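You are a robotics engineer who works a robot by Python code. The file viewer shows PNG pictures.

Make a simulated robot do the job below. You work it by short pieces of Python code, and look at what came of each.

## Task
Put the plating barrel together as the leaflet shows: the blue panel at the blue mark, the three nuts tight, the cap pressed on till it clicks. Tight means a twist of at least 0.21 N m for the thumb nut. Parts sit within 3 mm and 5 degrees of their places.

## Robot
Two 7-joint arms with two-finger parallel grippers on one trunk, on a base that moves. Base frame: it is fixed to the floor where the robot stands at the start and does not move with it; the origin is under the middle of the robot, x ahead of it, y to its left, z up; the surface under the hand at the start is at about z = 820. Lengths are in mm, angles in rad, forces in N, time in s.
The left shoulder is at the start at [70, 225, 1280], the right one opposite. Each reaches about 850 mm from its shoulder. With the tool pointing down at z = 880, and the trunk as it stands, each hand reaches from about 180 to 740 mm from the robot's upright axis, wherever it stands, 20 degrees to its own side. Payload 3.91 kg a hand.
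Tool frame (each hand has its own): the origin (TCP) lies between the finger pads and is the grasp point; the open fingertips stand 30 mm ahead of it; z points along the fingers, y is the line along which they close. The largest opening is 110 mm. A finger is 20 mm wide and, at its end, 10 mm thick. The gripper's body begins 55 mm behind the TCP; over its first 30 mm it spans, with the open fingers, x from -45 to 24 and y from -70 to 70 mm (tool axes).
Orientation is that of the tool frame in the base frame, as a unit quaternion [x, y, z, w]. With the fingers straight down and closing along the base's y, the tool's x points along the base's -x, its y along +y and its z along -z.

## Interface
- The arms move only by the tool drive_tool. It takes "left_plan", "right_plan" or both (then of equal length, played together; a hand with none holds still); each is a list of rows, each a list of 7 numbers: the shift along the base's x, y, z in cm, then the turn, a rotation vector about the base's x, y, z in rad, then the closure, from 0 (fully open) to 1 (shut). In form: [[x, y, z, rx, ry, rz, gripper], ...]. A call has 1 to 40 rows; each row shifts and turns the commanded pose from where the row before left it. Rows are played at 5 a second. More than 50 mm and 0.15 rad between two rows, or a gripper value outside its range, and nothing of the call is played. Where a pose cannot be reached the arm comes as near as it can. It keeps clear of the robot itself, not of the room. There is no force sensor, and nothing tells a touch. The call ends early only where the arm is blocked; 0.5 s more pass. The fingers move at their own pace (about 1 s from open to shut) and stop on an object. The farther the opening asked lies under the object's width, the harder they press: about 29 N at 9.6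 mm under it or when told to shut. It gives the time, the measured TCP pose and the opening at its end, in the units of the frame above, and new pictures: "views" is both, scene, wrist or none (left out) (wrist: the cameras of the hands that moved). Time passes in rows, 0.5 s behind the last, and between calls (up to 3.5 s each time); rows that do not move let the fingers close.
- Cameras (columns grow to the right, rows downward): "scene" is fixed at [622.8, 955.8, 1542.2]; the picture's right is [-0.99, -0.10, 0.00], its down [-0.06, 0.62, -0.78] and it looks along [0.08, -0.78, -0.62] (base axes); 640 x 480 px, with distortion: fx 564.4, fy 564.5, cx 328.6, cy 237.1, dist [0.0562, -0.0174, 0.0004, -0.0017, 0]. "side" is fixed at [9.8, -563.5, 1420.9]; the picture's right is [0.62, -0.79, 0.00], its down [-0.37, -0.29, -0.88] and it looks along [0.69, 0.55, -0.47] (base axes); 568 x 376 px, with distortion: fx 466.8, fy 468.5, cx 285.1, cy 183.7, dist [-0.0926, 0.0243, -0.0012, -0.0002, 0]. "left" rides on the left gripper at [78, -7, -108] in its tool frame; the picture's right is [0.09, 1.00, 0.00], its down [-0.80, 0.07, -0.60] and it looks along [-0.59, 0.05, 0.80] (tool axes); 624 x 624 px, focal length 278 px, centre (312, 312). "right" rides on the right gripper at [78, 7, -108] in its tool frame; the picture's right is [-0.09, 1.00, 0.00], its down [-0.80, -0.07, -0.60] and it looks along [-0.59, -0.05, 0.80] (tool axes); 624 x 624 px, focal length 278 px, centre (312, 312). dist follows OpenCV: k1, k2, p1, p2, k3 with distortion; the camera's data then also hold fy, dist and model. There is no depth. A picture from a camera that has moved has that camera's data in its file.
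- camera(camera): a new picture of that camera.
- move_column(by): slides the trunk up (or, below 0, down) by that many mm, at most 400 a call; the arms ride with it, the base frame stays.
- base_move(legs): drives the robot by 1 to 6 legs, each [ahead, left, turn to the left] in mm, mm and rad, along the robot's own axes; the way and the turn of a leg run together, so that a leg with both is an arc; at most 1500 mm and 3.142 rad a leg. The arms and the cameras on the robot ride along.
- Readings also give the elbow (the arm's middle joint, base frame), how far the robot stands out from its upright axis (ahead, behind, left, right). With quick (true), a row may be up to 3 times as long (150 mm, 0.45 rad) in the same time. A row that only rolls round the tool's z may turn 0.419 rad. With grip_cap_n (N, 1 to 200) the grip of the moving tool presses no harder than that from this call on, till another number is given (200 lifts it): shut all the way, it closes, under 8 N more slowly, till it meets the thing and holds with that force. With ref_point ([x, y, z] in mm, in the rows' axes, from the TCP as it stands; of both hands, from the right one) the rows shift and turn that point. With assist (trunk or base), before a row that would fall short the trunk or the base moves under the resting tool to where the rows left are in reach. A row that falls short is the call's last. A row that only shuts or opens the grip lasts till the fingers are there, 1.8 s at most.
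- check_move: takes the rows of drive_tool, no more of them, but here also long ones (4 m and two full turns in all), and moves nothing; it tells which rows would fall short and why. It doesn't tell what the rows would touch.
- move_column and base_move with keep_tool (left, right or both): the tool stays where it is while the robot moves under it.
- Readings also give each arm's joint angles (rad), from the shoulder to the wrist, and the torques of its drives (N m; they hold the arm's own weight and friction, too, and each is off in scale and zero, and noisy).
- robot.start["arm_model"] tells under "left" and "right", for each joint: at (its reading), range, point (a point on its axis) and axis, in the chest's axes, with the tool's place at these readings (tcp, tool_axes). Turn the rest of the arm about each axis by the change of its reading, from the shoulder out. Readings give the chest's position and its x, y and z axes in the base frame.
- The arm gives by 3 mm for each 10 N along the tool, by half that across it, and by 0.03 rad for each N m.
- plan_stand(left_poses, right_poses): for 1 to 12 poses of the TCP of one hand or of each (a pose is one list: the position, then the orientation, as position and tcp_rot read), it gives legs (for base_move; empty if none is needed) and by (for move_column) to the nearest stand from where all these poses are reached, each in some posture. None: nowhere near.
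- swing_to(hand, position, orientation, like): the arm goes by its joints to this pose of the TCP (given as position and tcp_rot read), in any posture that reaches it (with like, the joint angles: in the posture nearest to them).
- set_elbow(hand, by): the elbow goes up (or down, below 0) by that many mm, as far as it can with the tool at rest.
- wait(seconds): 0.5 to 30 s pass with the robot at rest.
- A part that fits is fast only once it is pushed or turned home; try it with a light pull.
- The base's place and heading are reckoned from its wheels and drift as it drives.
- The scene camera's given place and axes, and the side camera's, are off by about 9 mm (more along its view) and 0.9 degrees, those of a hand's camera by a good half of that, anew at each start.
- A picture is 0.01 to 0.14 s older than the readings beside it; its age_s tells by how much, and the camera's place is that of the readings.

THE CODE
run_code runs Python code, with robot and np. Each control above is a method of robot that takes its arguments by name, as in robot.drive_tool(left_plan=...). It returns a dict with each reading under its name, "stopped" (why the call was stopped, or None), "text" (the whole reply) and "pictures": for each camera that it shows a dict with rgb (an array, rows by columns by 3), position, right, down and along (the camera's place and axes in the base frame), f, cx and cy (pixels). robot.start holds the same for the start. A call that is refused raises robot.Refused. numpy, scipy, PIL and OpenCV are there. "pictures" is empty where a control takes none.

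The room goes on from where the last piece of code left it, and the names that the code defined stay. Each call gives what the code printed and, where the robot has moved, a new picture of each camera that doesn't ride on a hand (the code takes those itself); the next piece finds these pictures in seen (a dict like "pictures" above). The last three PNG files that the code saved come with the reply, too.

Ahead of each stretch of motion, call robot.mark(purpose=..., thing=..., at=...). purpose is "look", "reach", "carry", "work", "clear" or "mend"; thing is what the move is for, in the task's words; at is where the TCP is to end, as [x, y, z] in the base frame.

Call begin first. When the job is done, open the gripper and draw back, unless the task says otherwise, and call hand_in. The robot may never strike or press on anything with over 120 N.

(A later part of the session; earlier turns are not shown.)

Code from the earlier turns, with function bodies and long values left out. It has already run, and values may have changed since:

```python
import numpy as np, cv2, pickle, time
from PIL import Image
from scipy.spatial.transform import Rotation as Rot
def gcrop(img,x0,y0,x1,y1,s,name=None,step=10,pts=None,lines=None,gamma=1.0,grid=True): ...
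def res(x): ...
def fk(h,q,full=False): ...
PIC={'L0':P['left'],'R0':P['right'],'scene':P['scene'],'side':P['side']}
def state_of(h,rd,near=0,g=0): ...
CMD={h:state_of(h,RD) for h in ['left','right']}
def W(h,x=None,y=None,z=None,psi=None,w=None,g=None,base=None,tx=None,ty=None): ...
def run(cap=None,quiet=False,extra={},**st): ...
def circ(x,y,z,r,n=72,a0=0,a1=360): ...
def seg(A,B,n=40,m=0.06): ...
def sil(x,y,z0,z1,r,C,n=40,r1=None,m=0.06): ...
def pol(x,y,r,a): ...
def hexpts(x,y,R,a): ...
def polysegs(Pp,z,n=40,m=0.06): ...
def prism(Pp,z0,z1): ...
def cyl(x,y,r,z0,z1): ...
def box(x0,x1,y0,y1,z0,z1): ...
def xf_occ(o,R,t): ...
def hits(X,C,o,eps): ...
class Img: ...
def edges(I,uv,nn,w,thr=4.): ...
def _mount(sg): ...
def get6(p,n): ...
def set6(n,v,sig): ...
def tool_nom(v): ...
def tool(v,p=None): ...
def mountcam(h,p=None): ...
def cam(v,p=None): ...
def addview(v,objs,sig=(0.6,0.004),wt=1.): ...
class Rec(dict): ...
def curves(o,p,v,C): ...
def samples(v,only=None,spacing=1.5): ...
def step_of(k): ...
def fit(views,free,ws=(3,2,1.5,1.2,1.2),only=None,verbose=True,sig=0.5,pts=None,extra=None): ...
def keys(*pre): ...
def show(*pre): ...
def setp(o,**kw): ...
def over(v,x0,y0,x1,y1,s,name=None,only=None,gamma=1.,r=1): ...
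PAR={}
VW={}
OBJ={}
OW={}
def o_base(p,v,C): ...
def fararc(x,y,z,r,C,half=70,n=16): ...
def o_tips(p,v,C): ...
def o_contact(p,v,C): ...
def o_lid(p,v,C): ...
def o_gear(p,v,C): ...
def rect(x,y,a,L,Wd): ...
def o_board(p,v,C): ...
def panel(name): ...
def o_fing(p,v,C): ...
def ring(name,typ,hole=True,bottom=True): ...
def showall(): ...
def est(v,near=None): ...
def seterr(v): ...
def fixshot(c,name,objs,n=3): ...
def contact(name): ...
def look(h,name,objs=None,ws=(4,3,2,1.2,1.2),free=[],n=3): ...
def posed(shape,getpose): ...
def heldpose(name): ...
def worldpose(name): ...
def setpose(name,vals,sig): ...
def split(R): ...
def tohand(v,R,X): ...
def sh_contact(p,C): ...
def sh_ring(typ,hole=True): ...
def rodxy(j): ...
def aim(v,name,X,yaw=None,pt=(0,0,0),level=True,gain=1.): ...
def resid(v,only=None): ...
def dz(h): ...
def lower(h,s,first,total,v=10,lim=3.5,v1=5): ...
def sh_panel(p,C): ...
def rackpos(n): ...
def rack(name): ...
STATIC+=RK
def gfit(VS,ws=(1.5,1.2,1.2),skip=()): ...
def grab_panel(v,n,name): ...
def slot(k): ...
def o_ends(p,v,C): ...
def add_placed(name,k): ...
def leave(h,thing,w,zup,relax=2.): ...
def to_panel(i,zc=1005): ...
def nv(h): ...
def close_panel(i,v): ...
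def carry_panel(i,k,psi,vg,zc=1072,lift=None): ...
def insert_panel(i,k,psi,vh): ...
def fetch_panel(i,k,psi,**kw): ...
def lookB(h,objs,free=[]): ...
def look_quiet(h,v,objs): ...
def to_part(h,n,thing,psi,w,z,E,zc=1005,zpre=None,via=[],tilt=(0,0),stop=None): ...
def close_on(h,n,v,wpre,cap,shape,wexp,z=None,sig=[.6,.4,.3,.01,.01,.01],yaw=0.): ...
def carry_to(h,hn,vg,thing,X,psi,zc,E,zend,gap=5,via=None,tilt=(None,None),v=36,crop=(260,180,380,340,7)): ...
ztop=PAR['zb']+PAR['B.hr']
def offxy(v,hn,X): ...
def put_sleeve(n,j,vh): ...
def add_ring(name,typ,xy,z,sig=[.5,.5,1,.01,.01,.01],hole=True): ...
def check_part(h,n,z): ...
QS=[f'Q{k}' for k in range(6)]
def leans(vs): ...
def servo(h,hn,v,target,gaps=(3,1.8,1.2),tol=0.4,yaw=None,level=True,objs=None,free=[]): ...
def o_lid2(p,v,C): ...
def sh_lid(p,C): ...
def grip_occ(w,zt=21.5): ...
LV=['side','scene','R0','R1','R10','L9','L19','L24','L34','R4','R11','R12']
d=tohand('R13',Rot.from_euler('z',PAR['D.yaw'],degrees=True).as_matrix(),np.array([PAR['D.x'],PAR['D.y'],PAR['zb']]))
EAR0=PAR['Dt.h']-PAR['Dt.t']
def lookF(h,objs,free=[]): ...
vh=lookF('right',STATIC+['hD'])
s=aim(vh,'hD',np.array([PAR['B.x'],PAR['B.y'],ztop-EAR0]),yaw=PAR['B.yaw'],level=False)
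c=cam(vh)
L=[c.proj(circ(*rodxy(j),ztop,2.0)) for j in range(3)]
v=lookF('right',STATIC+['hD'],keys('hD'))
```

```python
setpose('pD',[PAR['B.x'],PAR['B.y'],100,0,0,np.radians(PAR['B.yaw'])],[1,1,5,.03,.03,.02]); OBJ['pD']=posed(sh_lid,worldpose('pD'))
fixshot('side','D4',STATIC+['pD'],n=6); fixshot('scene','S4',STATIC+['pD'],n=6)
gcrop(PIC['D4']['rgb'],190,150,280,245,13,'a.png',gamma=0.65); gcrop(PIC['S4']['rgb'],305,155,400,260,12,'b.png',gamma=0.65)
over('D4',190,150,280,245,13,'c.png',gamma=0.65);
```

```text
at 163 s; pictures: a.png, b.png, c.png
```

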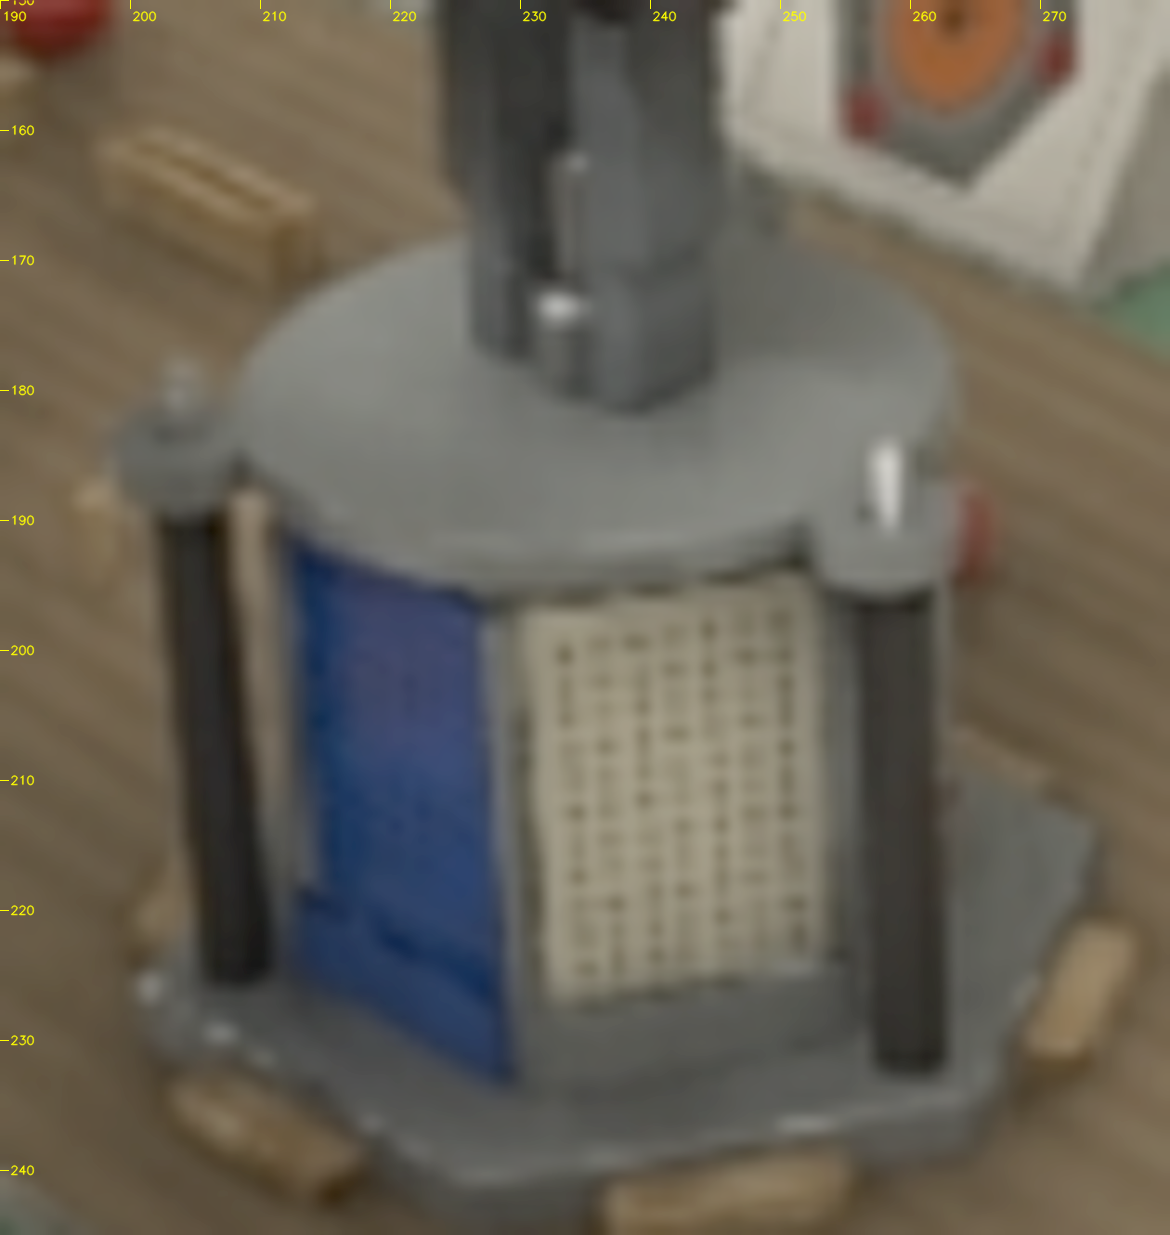

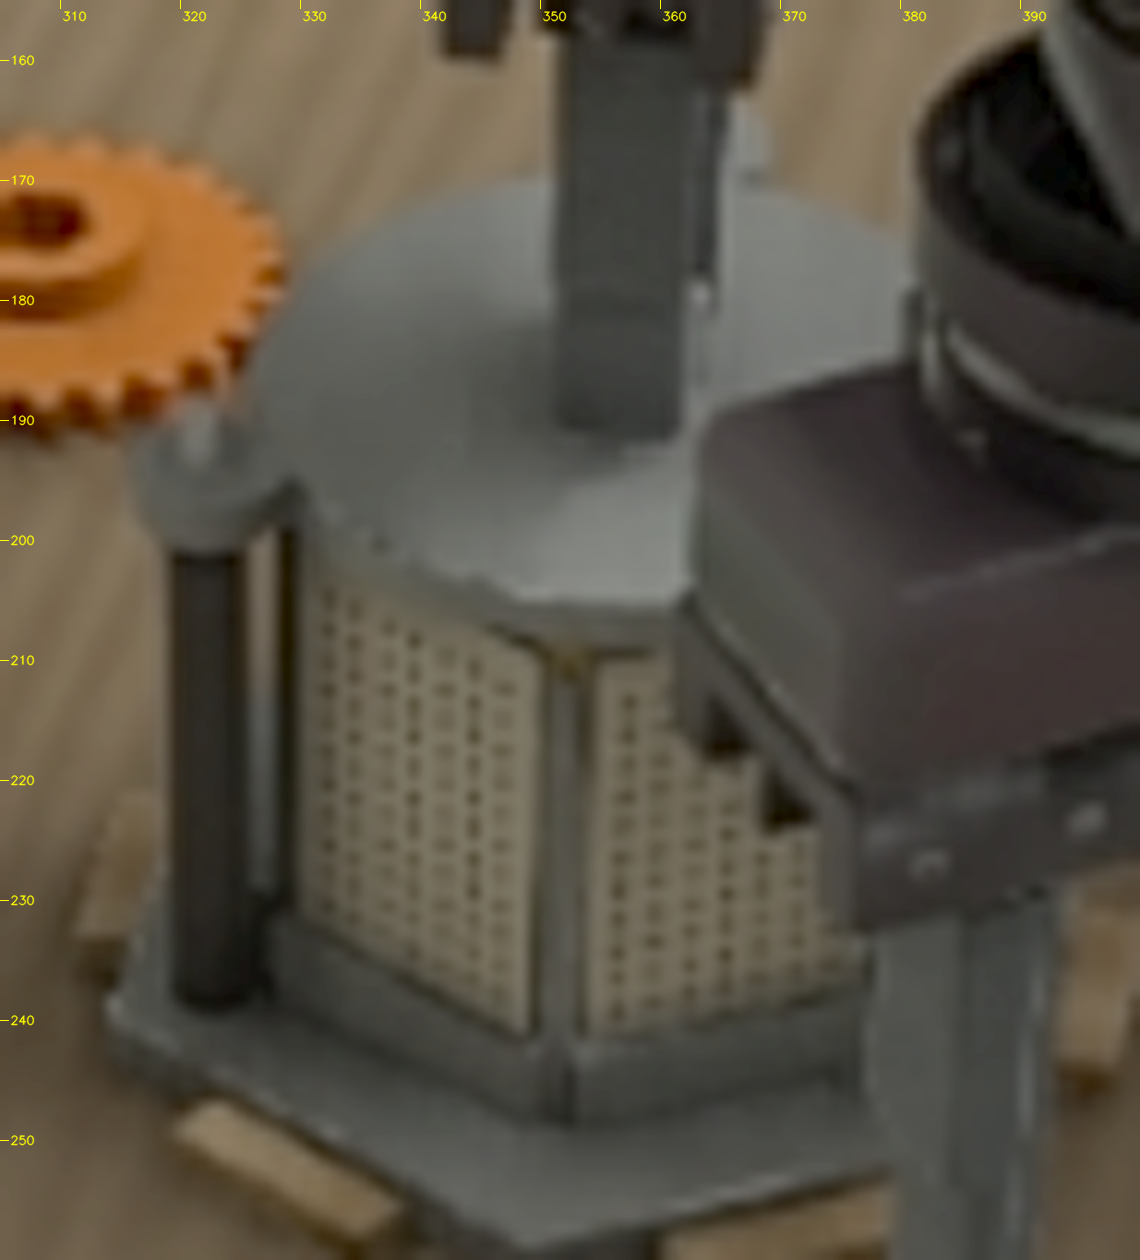

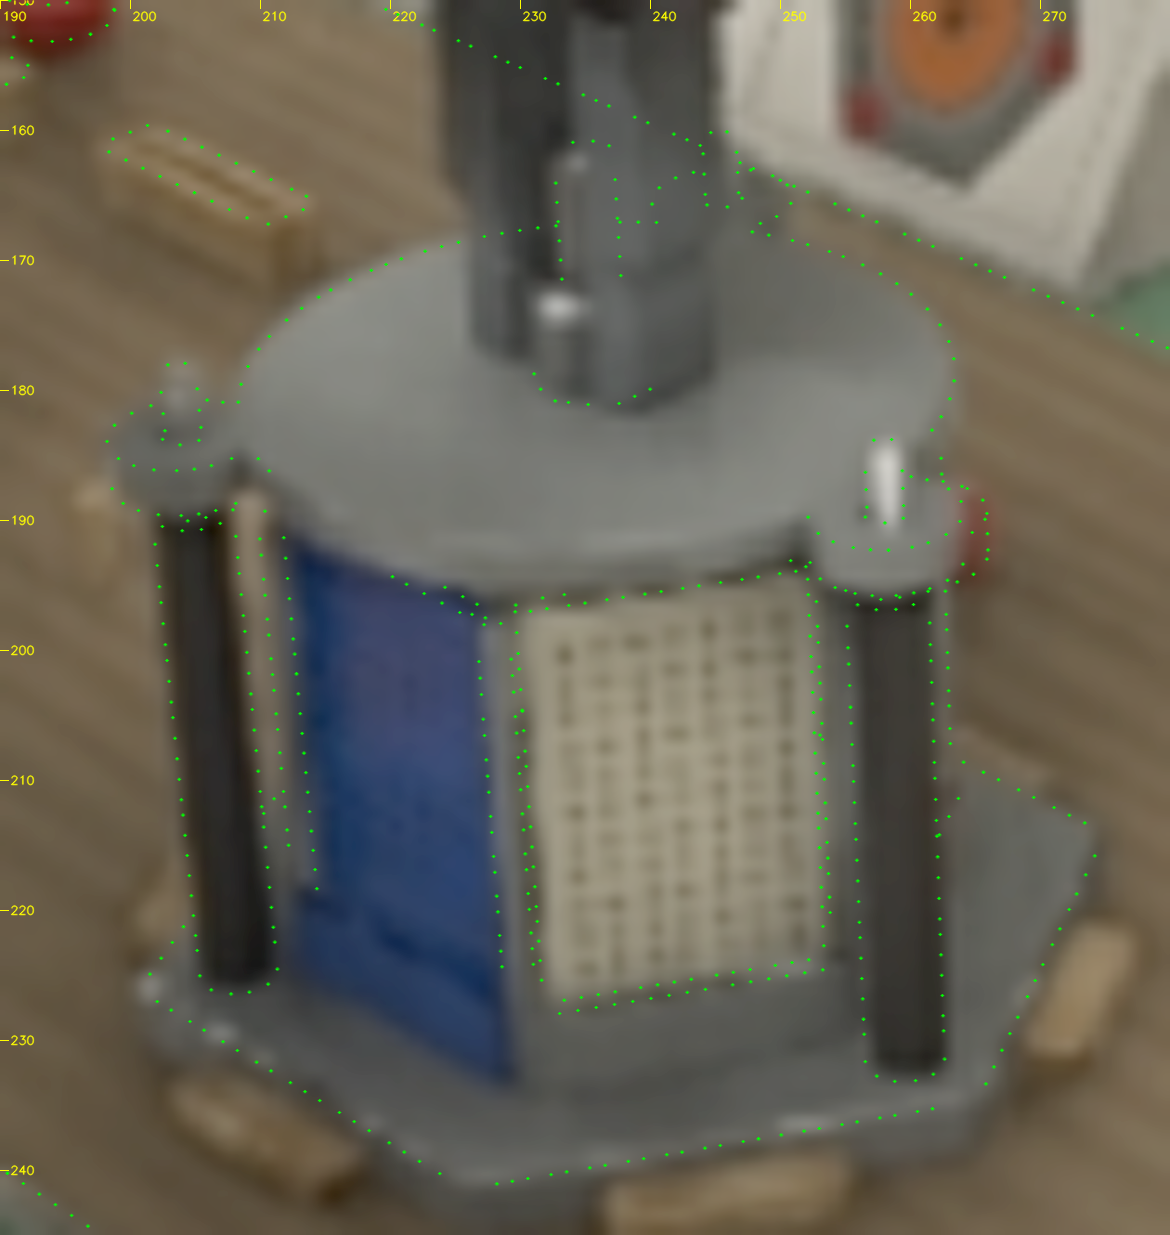

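```python
def jac(h,q):
    X,RT,ax,pt=fk(h,q,True); return np.vstack([np.cross(ax,(X-pt)/1000).T,ax.T])
def wrench(h,rd,tq0):
    J=jac(h,np.array(rd[h+'_joint angles'])); d=np.array(rd[h+'_joint torques'])-np.array(tq0)
    w=1/np.array([.5,.5,.5,.5,.1,.12,.04]); A=np.vstack([J.T*w[:,None],np.diag([1/20,1/20,1/100,1/2,1/2,1/2])])
    F=np.linalg.lstsq(A,np.r_[-d*w,np.zeros(6)],rcond=None)[0]; return F,np.sqrt(np.diag(np.linalg.inv(A.T@A)))
print(wrench('right',PIC['R16']['rd'],[14.8,1.2,8.4,-2.65,-0.11,-0.02,0.08]))
print('contact press',wrench('right',PIC['R9']['rd'],[14.7,0.4,8.3,-2.4,-0.15,-0.05,0.07]))
# rods relative to the held lid
def o_rodtops(p,v,C):
    cs=[]
    for j in (0,2):
        x,y,z=p[f'rt{j}.x'],p[f'rt{j}.y'],p['zb']+p['B.hr']
        cs+=sil(x,y,z-11,z-1.3,2.94,C,20)+[circ(x,y,z,p['rt.r'],30),fararc(x,y,z-1.1,2.94,C,70,12)]
    return cs,[]
for j in (0,2): q=rodxy(j); setp(f'rt{j}',x=q[0],y=q[1])
setp('rt',r=2.0); OBJ['rodtops']=o_rodtops
objs0=VW['R16']['objs']; VW['R16']['objs']=['rodtops']
fit(['R16'],keys('rt0','rt2','rt'),ws=(2,1.5,1.2)); show('rt')
R,t=heldpose('hD')(PAR,'R16')
for j in (0,2): print(j,'rod',rodxy(j),'seen',PAR[f'rt{j}.x'],PAR[f'rt{j}.y'],'hole',(t+R@np.r_[pol(0,0,PAR['Dt.Re'],120*j),PAR['Dt.h']]))
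Image.fromarray(np.hstack([over('R16',190,145,250,205,10),over('R16',405,245,465,305,10)])).save('a.png'); VW['R16']['objs']=objs0
def leaf(v,src,size=(900,900)):
    H=cv2.getPerspectiveTransform(np.float32(src),np.float32([[0,0],[size[0],0],list(size),[0,size[1]]]))
    return cv2.warpPerspective(PIC[v]['rgb'],H,size,flags=cv2.INTER_LANCZOS4)
Image.fromarray(np.hstack([gcrop(PIC['R1']['rgb'],490,235,624,420,5)[::-1,::-1],gcrop(PIC['L44']['rgb'],490,235,624,420,5)[::-1,::-1]])).save('b.png')
gcrop(PIC['L1']['rgb'][::-1,::-1],180,225,420,310,6,'c.png');
```

```text
(array([ 0.035, -3.345, 21.265,  0.303,  0.137, -0.028]), array([1.709, 1.917, 1.341, 0.514, 0.349, 0.04 ]))
contact press (array([-1.832, -1.335, 11.31 ,  0.169,  0.007,  0.011]), array([1.662, 1.889, 1.461, 0.51 , 0.346, 0.04 ]))
R16: n=86 med=0.20
rt r=2.04(0.05)
0 rod [715.791 103.004] seen 715.6053134298322 103.28575148822 hole [714.615 103.169 957.876]
2 rod [646.38    5.261] seen 646.2924669397938 5.032427365310999 hole [645.245   5.257 957.668]
at 163 s; pictures: a.png, b.png, c.png
```

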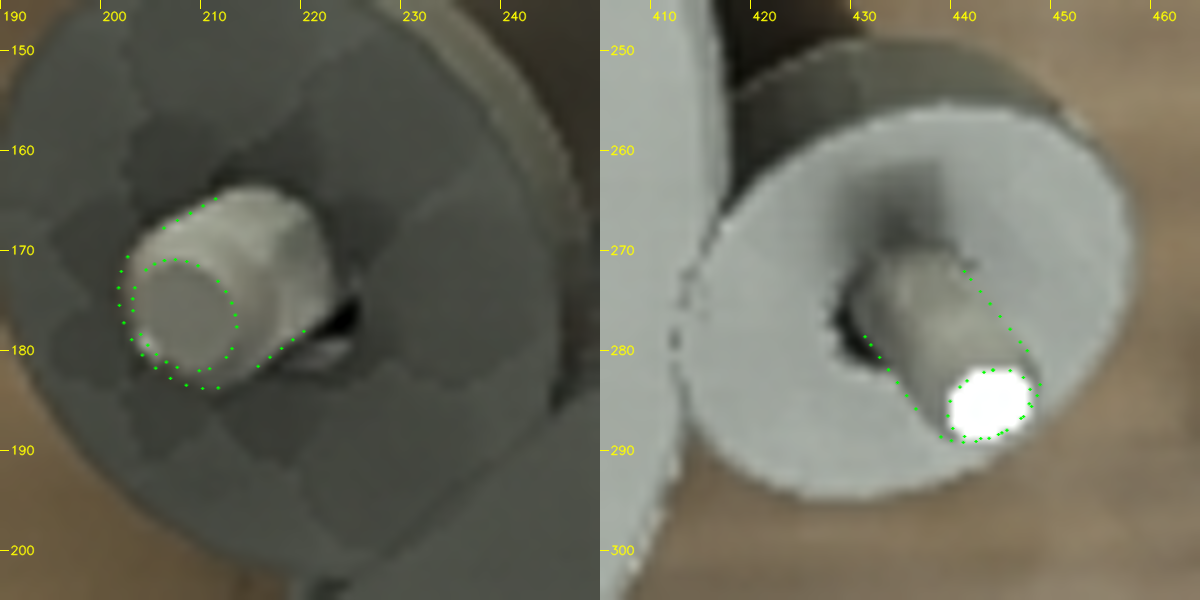

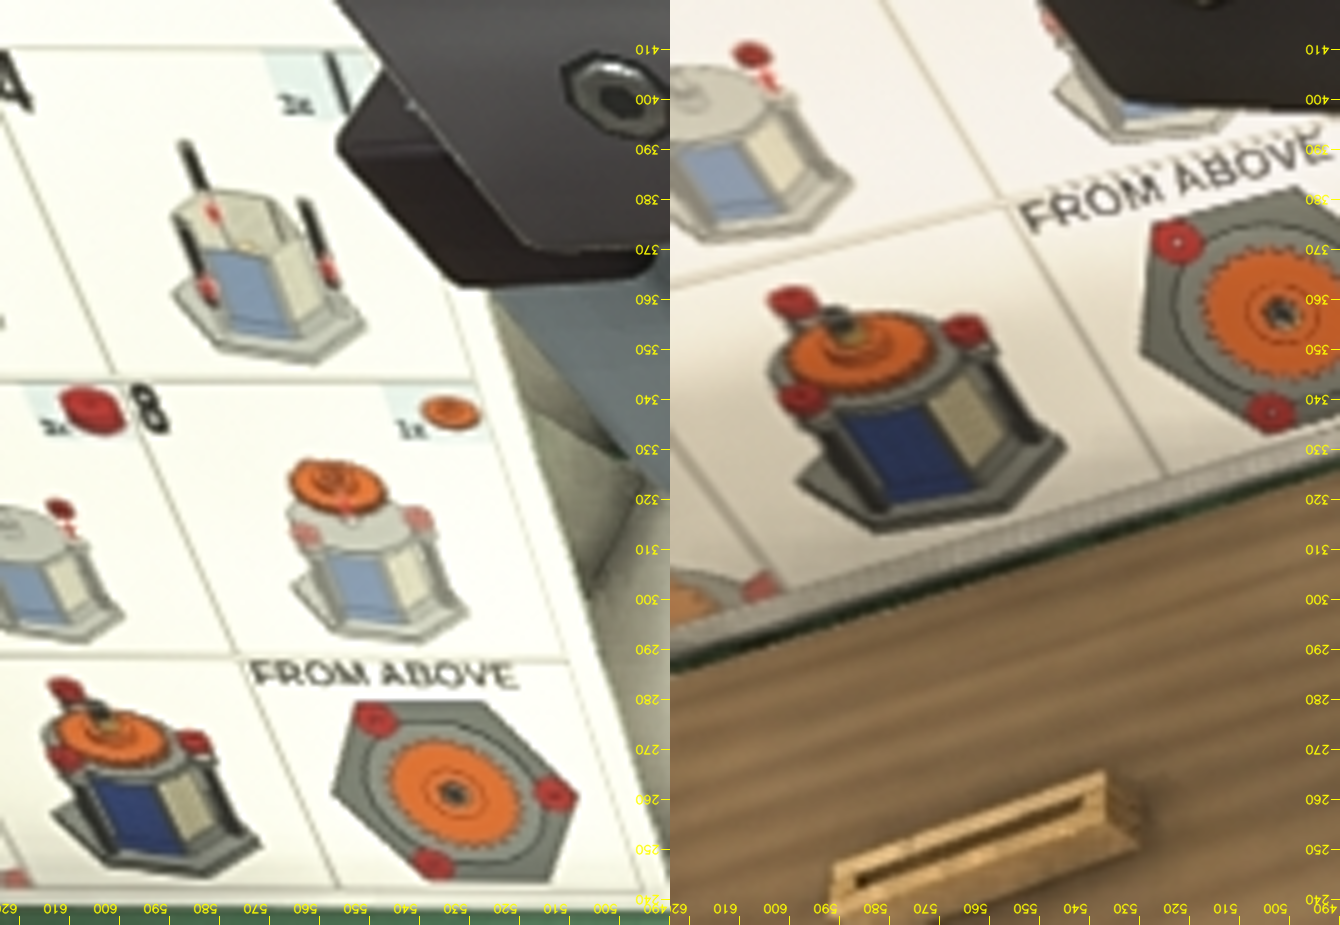

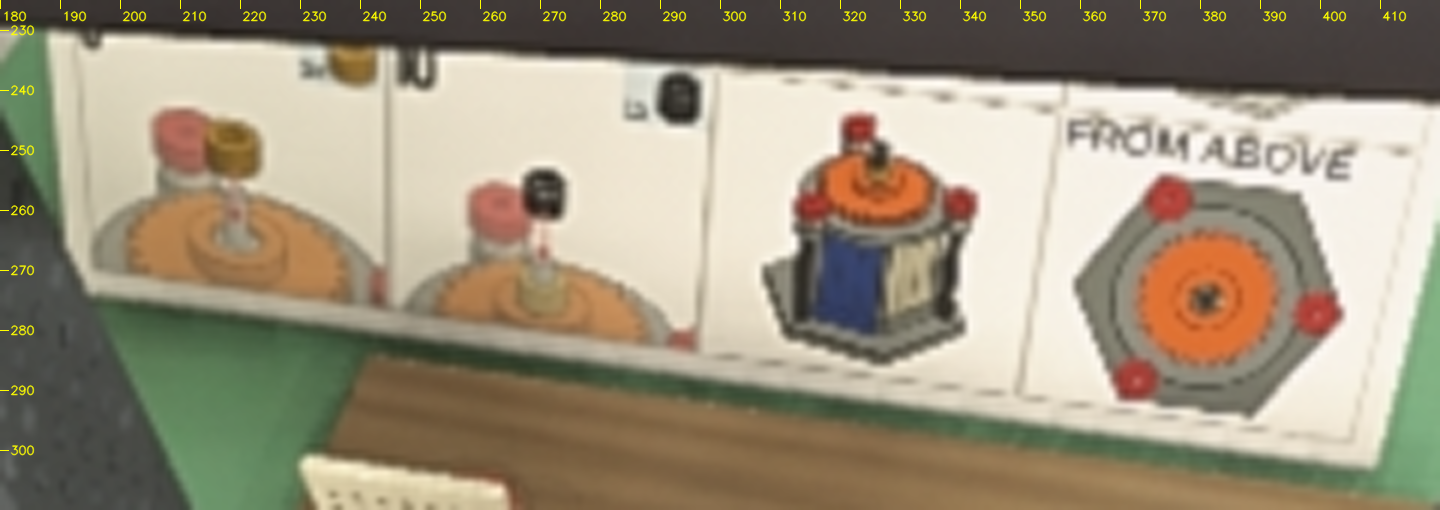

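```python
robot.mark(purpose='mend',thing='lid',at=[PAR['B.x'],PAR['B.y'],976])
z0=CMD['right'][2]
s1=W('right',z=z0+5); s2=W('right',x=CMD['right'][0]+1.1,z=z0+8.3)
run(right=[s1,s2])
def lidstate(v):
    aim(v,'hD',np.array([PAR['B.x'],PAR['B.y'],PAR['zb']+101.4-EAR0]),yaw=PAR['B.yaw'],level=False)
    print('wrench',wrench('right',PIC[v]['rd'],[14.8,1.2,8.4,-2.65,-0.11,-0.02,0.08])[0])
    Image.fromarray(np.hstack([gcrop(PIC[v]['rgb'],190,145,250,205,10),gcrop(PIC[v]['rgb'],405,245,465,305,10)])).save('a.png')
v=lookF('right',STATIC+['hD'],keys('hD')); lidstate(v)
```

```text
right cmd [653.91  74.64 980.34 175.11] meas-cmd [-0.31 -0.34 -0.64 -0.15] tilt [0.    0.004] w 19.5 
   q [1.827, 0.223, -1.963, 1.861, -1.18, 0.147, 0.134] tq [15.74, 1.0, 9.32, -2.5, 0.06, -0.03, 0.08] chest z 1283.0
R17: n=1348 med=0.27
R17 est [653.12  74.82 980.73 175.06] [-0.002  0.006] | est-cmd [-0.79  0.19  0.39 -0.05] [-0.004  0.001] | est-read [-0.48  0.52  1.03  0.11] | est-campose [ 1.66  0.62 -0.57]
part at [653.21  74.59 941.04] tilt [-0.003  0.003] yaw 24.74 -> off [-0.34 -0.42 -5.53] dyaw -0.12
wrench [ 0.952 -0.528 -2.861 -0.022  0.186 -0.   ]
at 164 s; pictures: scene, side, a.png
```

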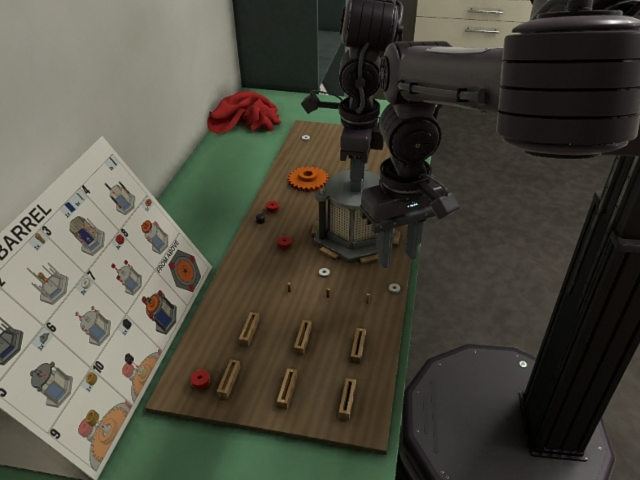

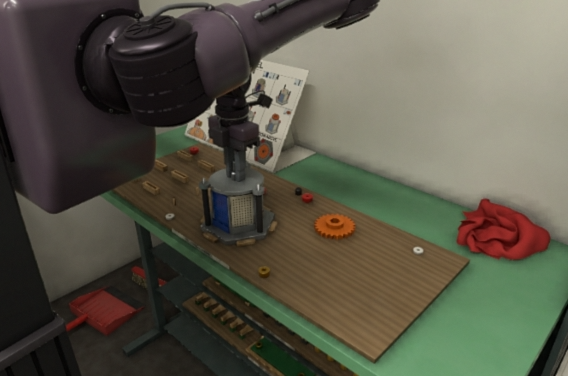

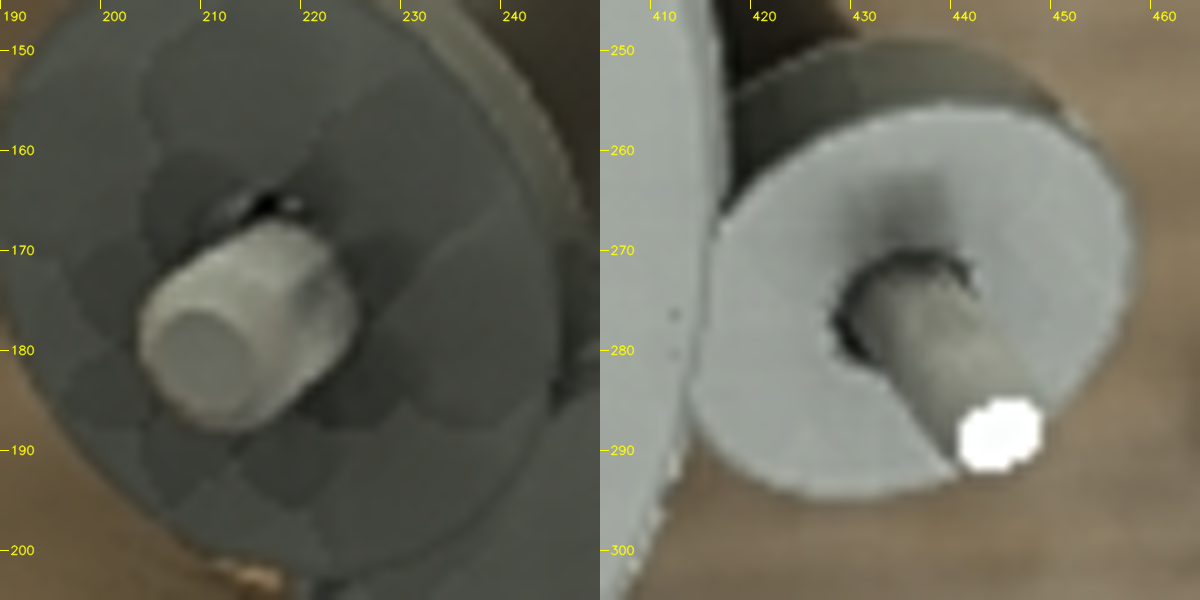

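```python
robot.mark(purpose='carry',thing='lid',at=[PAR['B.x'],PAR['B.y'],975])
z0=CMD['right'][2]; y0=CMD['right'][1]
run(right=[W('right',y=y0-0.15,z=z0-2),W('right',y=y0-0.3,z=z0-4.5),W('right',y=y0-0.3,z=z0-7),W('right',y=y0-0.3,z=z0-8.5)])
v=lookF('right',STATIC+['hD'],keys('hD')); lidstate(v)
```

```text
right cmd [653.91  74.34 971.84 175.11] meas-cmd [-3.11 -0.94  1.86  0.19] tilt [ 0.002 -0.002] w 19.5 
   q [1.815, 0.223, -1.972, 1.861, -1.169, 0.129, 0.131] tq [12.37, 0.05, 7.19, -1.54, -0.13, 0.18, 0.11] chest z 1283.3
R18: n=1357 med=0.26
R18 est [652.32  74.62 975.34 175.19] [0.001 0.001] | est-cmd [-1.6   0.29  3.5   0.08] [-0.001 -0.004] | est-read [ 1.52  1.22  1.64 -0.11] | est-campose [-0.27 -0.97  1.99]
part at [652.58  74.58 935.57] tilt [ 0.    -0.004] yaw 24.79 -> off [ 0.29 -0.41 -0.05] dyaw -0.17
wrench [ 2.536 -1.284  5.511  0.359  0.287  0.034]
at 165 s; pictures: scene, side, a.png
```

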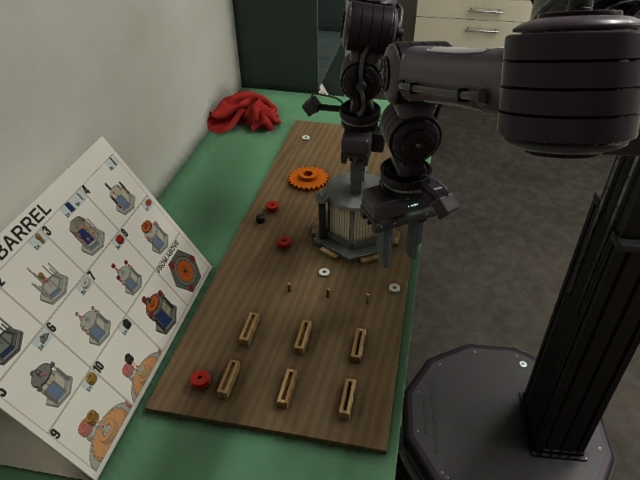

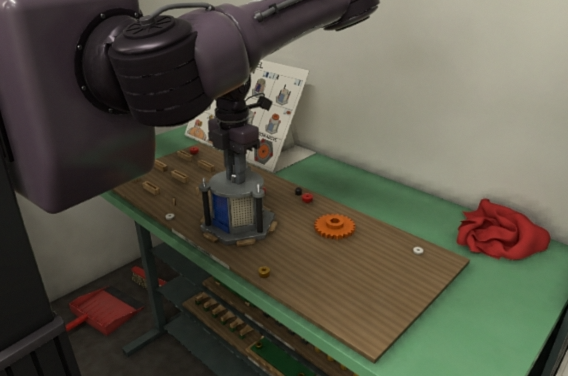

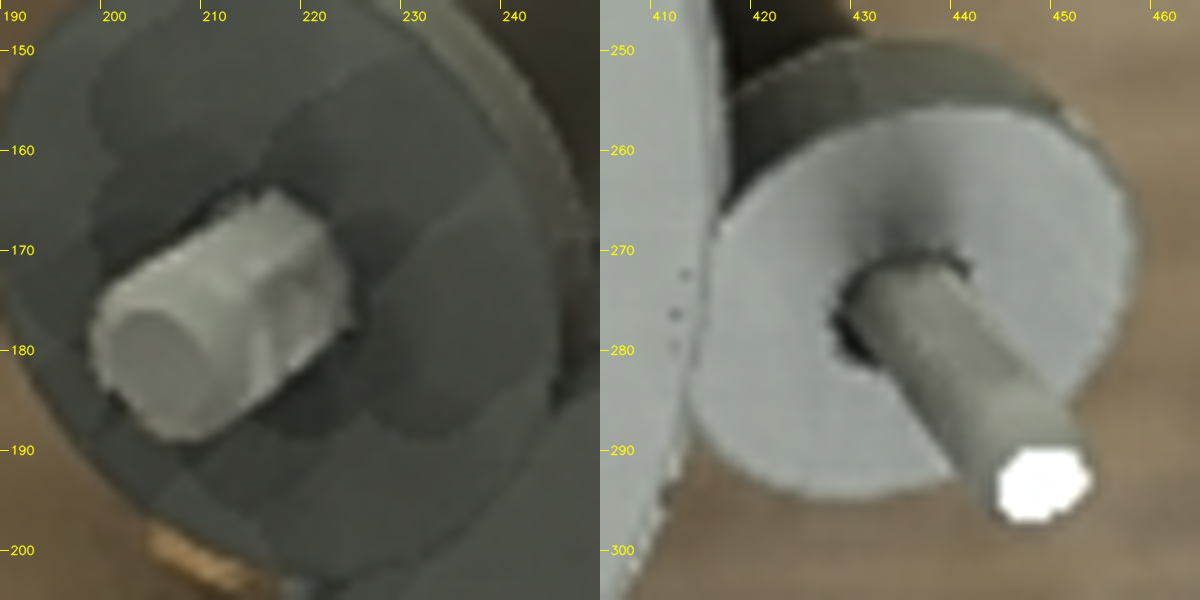

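```python
robot.mark(purpose='work',thing='lid',at=[PAR['B.x'],PAR['B.y'],975])
z0=CMD['right'][2]
run(right=[W('right',z=z0-2,x=CMD['right'][0]+.2),W('right',z=z0-3.5,x=CMD['right'][0]+.3)])
v=lookF('right',STATIC+['hD'],keys('hD')); lidstate(v)
```

```text
right cmd [654.21  74.34 968.34 175.11] meas-cmd [-3.01 -0.74  5.26  0.19] tilt [ 0.002 -0.002] w 19.5 
   q [1.813, 0.222, -1.972, 1.854, -1.171, 0.131, 0.126] tq [10.77, -0.8, 5.11, -1.81, 0.2, -0.08, 0.06] chest z 1281.9
R19: n=1351 med=0.25
R19 est [652.24  74.75 975.3  175.19] [0.001 0.001] | est-cmd [-1.97  0.42  6.96  0.07] [-0.001 -0.004] | est-read [ 1.04  1.15  1.7  -0.11] | est-campose [-0.74 -1.03  1.95]
part at [652.51  74.67 935.58] tilt [-0.    -0.004] yaw 24.8 -> off [ 0.36 -0.5  -0.07] dyaw -0.18
wrench [ 0.376 -3.641 13.429  0.655  0.156 -0.017]
at 165 s; pictures: scene, side, a.png
```

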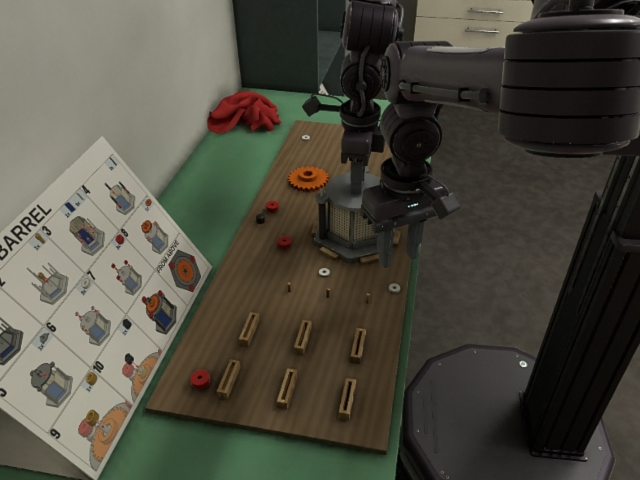

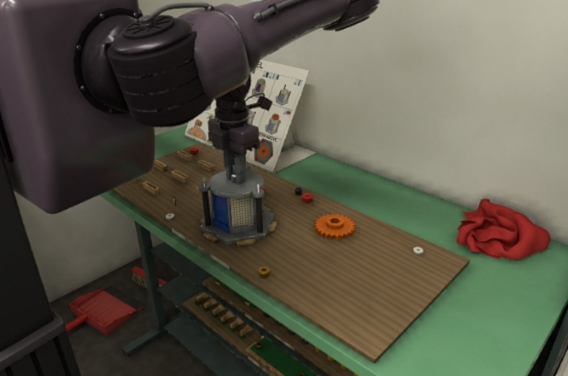

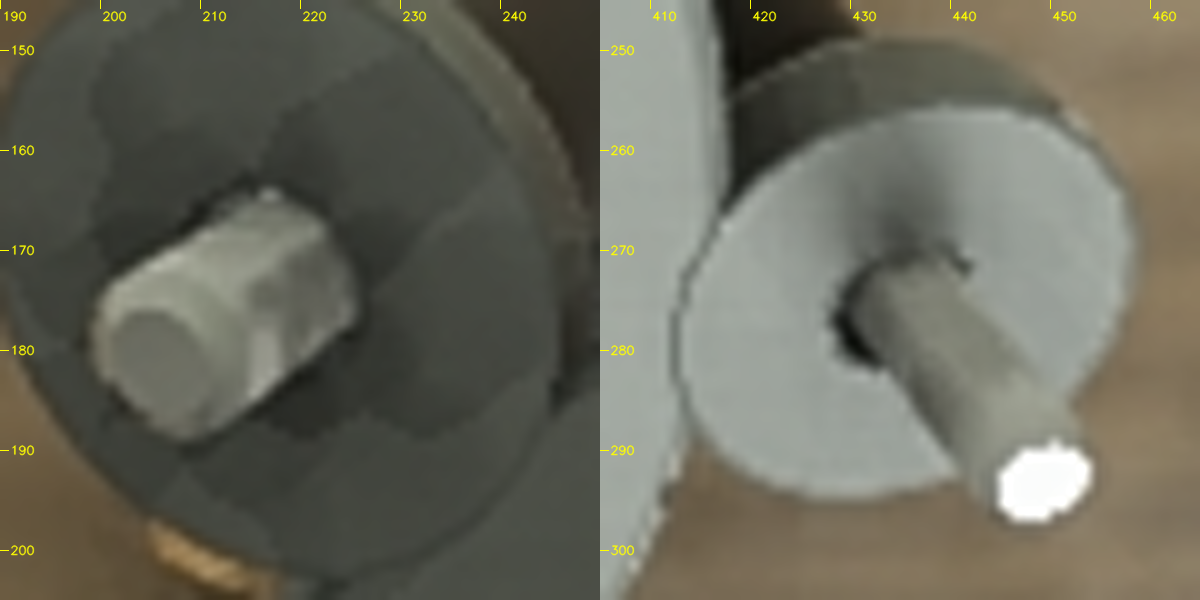

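```python
R,t=heldpose('hD')(PAR,v); a_,b_,c_=split(R)
setpose('pD',[t[0],t[1],t[2]-PAR['zb'],0,0,c_],[.5,.5,.5,.004,.004,.005]); STATIC.append('pD'); STATIC.remove('pK')
for q_ in QS: OW[q_]=0.15
run(right=leave('right','lid',36,1028,relax=5),quiet=True)
ZW=PAR['zb']+0.9+PAR['zt']
to_part('right','wA','washer',130,36,ZW,[-1.5,0.8,2.2],zc=1030,via=[W('right',740,-150,1010,150,w=36)],zpre=915,stop=ZW+6,tilt=(0,-0.002))
v=check_part('right','wA',ZW)
over(v,0,0,624,420,2,'a.png');
```

```text
every row is in reach
right cmd [ 802.33 -297.59  868.34  130.  ] meas-cmd [-2.13 -1.91  0.16  0.1 ] tilt [-0.004 -0.003] w 36.6 
   q [1.583, 0.799, -2.149, 1.197, -1.031, 0.201, -0.248] tq [16.47, 0.06, 6.84, -2.82, -0.13, -0.07, 0.12] chest z 1279.5
R20: n=430 med=0.10
R20 est [ 799.83 -298.54  871.41  130.17] [-0.003 -0.002] | est-cmd [-2.5  -0.94  3.07  0.17] [-0.003 -0.   ] | est-read [-0.37  0.96  2.91  0.07] | est-campose [-0.1  -0.15  1.84]
moved [-1.028  0.282] off [-0.028  2.026 -6.874] fit 0.11 1.0
Traceback (most recent call last):
  File "code66", line 8, in <module>
    v=check_part('right','wA',ZW)
  File "code50", line 7, in check_part
    if np.abs(new-old).max()>1 or m>0.55 or s['ok'].mean()<0.7: over(v,0,0,624,420,2,'a.png'); raise Exception('look first')
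                                                                                               ^^^^^^^^^^^^^^^^^^^^^^^^^^^^^
Exception: look first
at 170 s; pictures: scene, side, a.png
```

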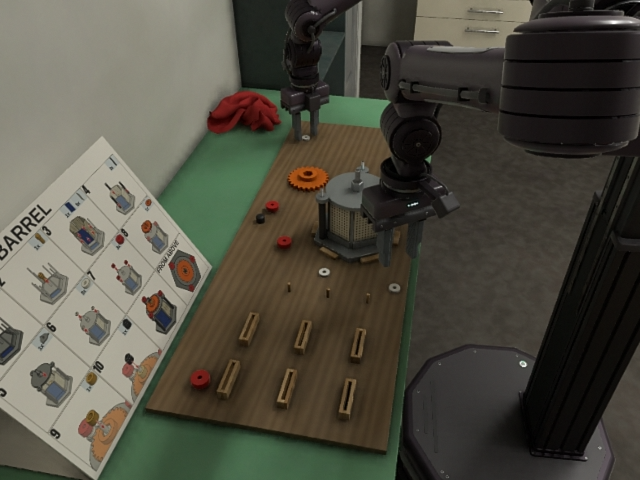

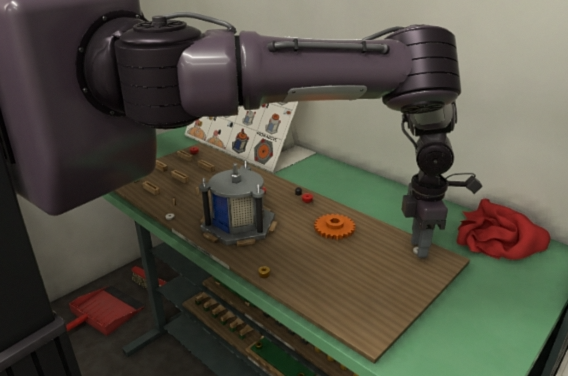

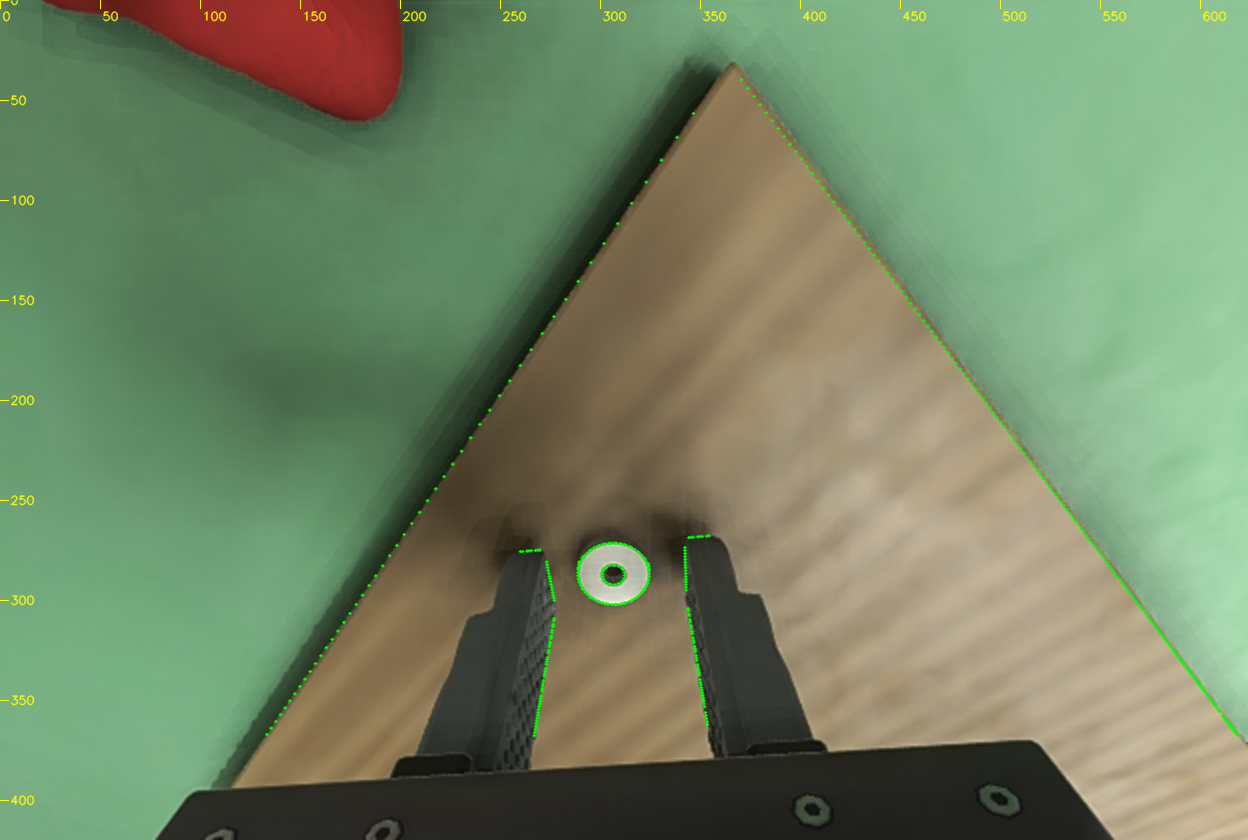

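```python
v='R20'
vg=close_on('right','wA',v,26,20,sh_ring('Wt'),19.7,z=ZW+0.4,sig=[.6,.4,.5,.02,.02,.01])
over(vg,260,230,360,330,8,'c.png')
vh=carry_to('right','hwA',vg,'washer',np.r_[rodxy(2),ztop],130,1012,np.array([-1.3,0.2,1.7]),PAR['zb']+109.8,gap=6,via=[W('right',z=930),W('right',720,-140,1010)],crop=(230,200,390,360,6))
s=aim(vh,'hwA',np.r_[rodxy(2),ztop+2])
```

```text
grip 18.0
R21: n=300 med=0.11
R21 est [ 800.   -296.24  863.17  130.26] [ 0. -0.] | est-cmd [-2.3  -0.67  1.3   0.26] [0.    0.002] | est-read [-2.5   0.36  2.17  0.06] | est-campose [-2.11 -0.17  0.09]
from board [ -0.076   0.34  -21.424   0.     -0.     -2.274]
R21: n=100 med=0.17
hwA x=-1.61(0.27) y=0.20(0.10) z=-21.76(0.42) a=-0.0046(0.0139) b=0.0200(0.0099) c=-2.2735(0.0100)
every row is in reach
right cmd [646.8    6.43 995.66 130.  ] meas-cmd [-0.1  -0.13 -0.16  0.2 ] tilt [-0.002  0.001] w 18.0 
   q [1.88, 0.461, -1.972, 2.037, -1.216, 0.131, 0.843] tq [13.49, 0.52, 7.81, -1.74, -0.14, -0.05, 0.13] chest z 1280.9
R22: n=1637 med=0.24
R22 est [645.75   6.98 996.57 130.18] [-0.002  0.001] | est-cmd [-1.05  0.56  0.91  0.18] [-0.002  0.003] | est-read [-0.95  0.68  1.07 -0.02] | est-campose [ 0.69 -0.24  0.61]
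B [np.float64(652.97), np.float64(73.89), np.float64(24.74)]
hwA x=-1.51(0.24) y=-0.05(0.10) z=-21.90(0.38) a=-0.0122(0.0140) b=0.0364(0.0098) c=-2.2735(0.0100)
part at [646.74   5.82 974.66] tilt [-0.022 -0.032] yaw -0.07 -> off [-0.11 -0.86 -3.06] dyaw 0.0
at 175 s; pictures: scene, side, c.png, a.png, b.png
```

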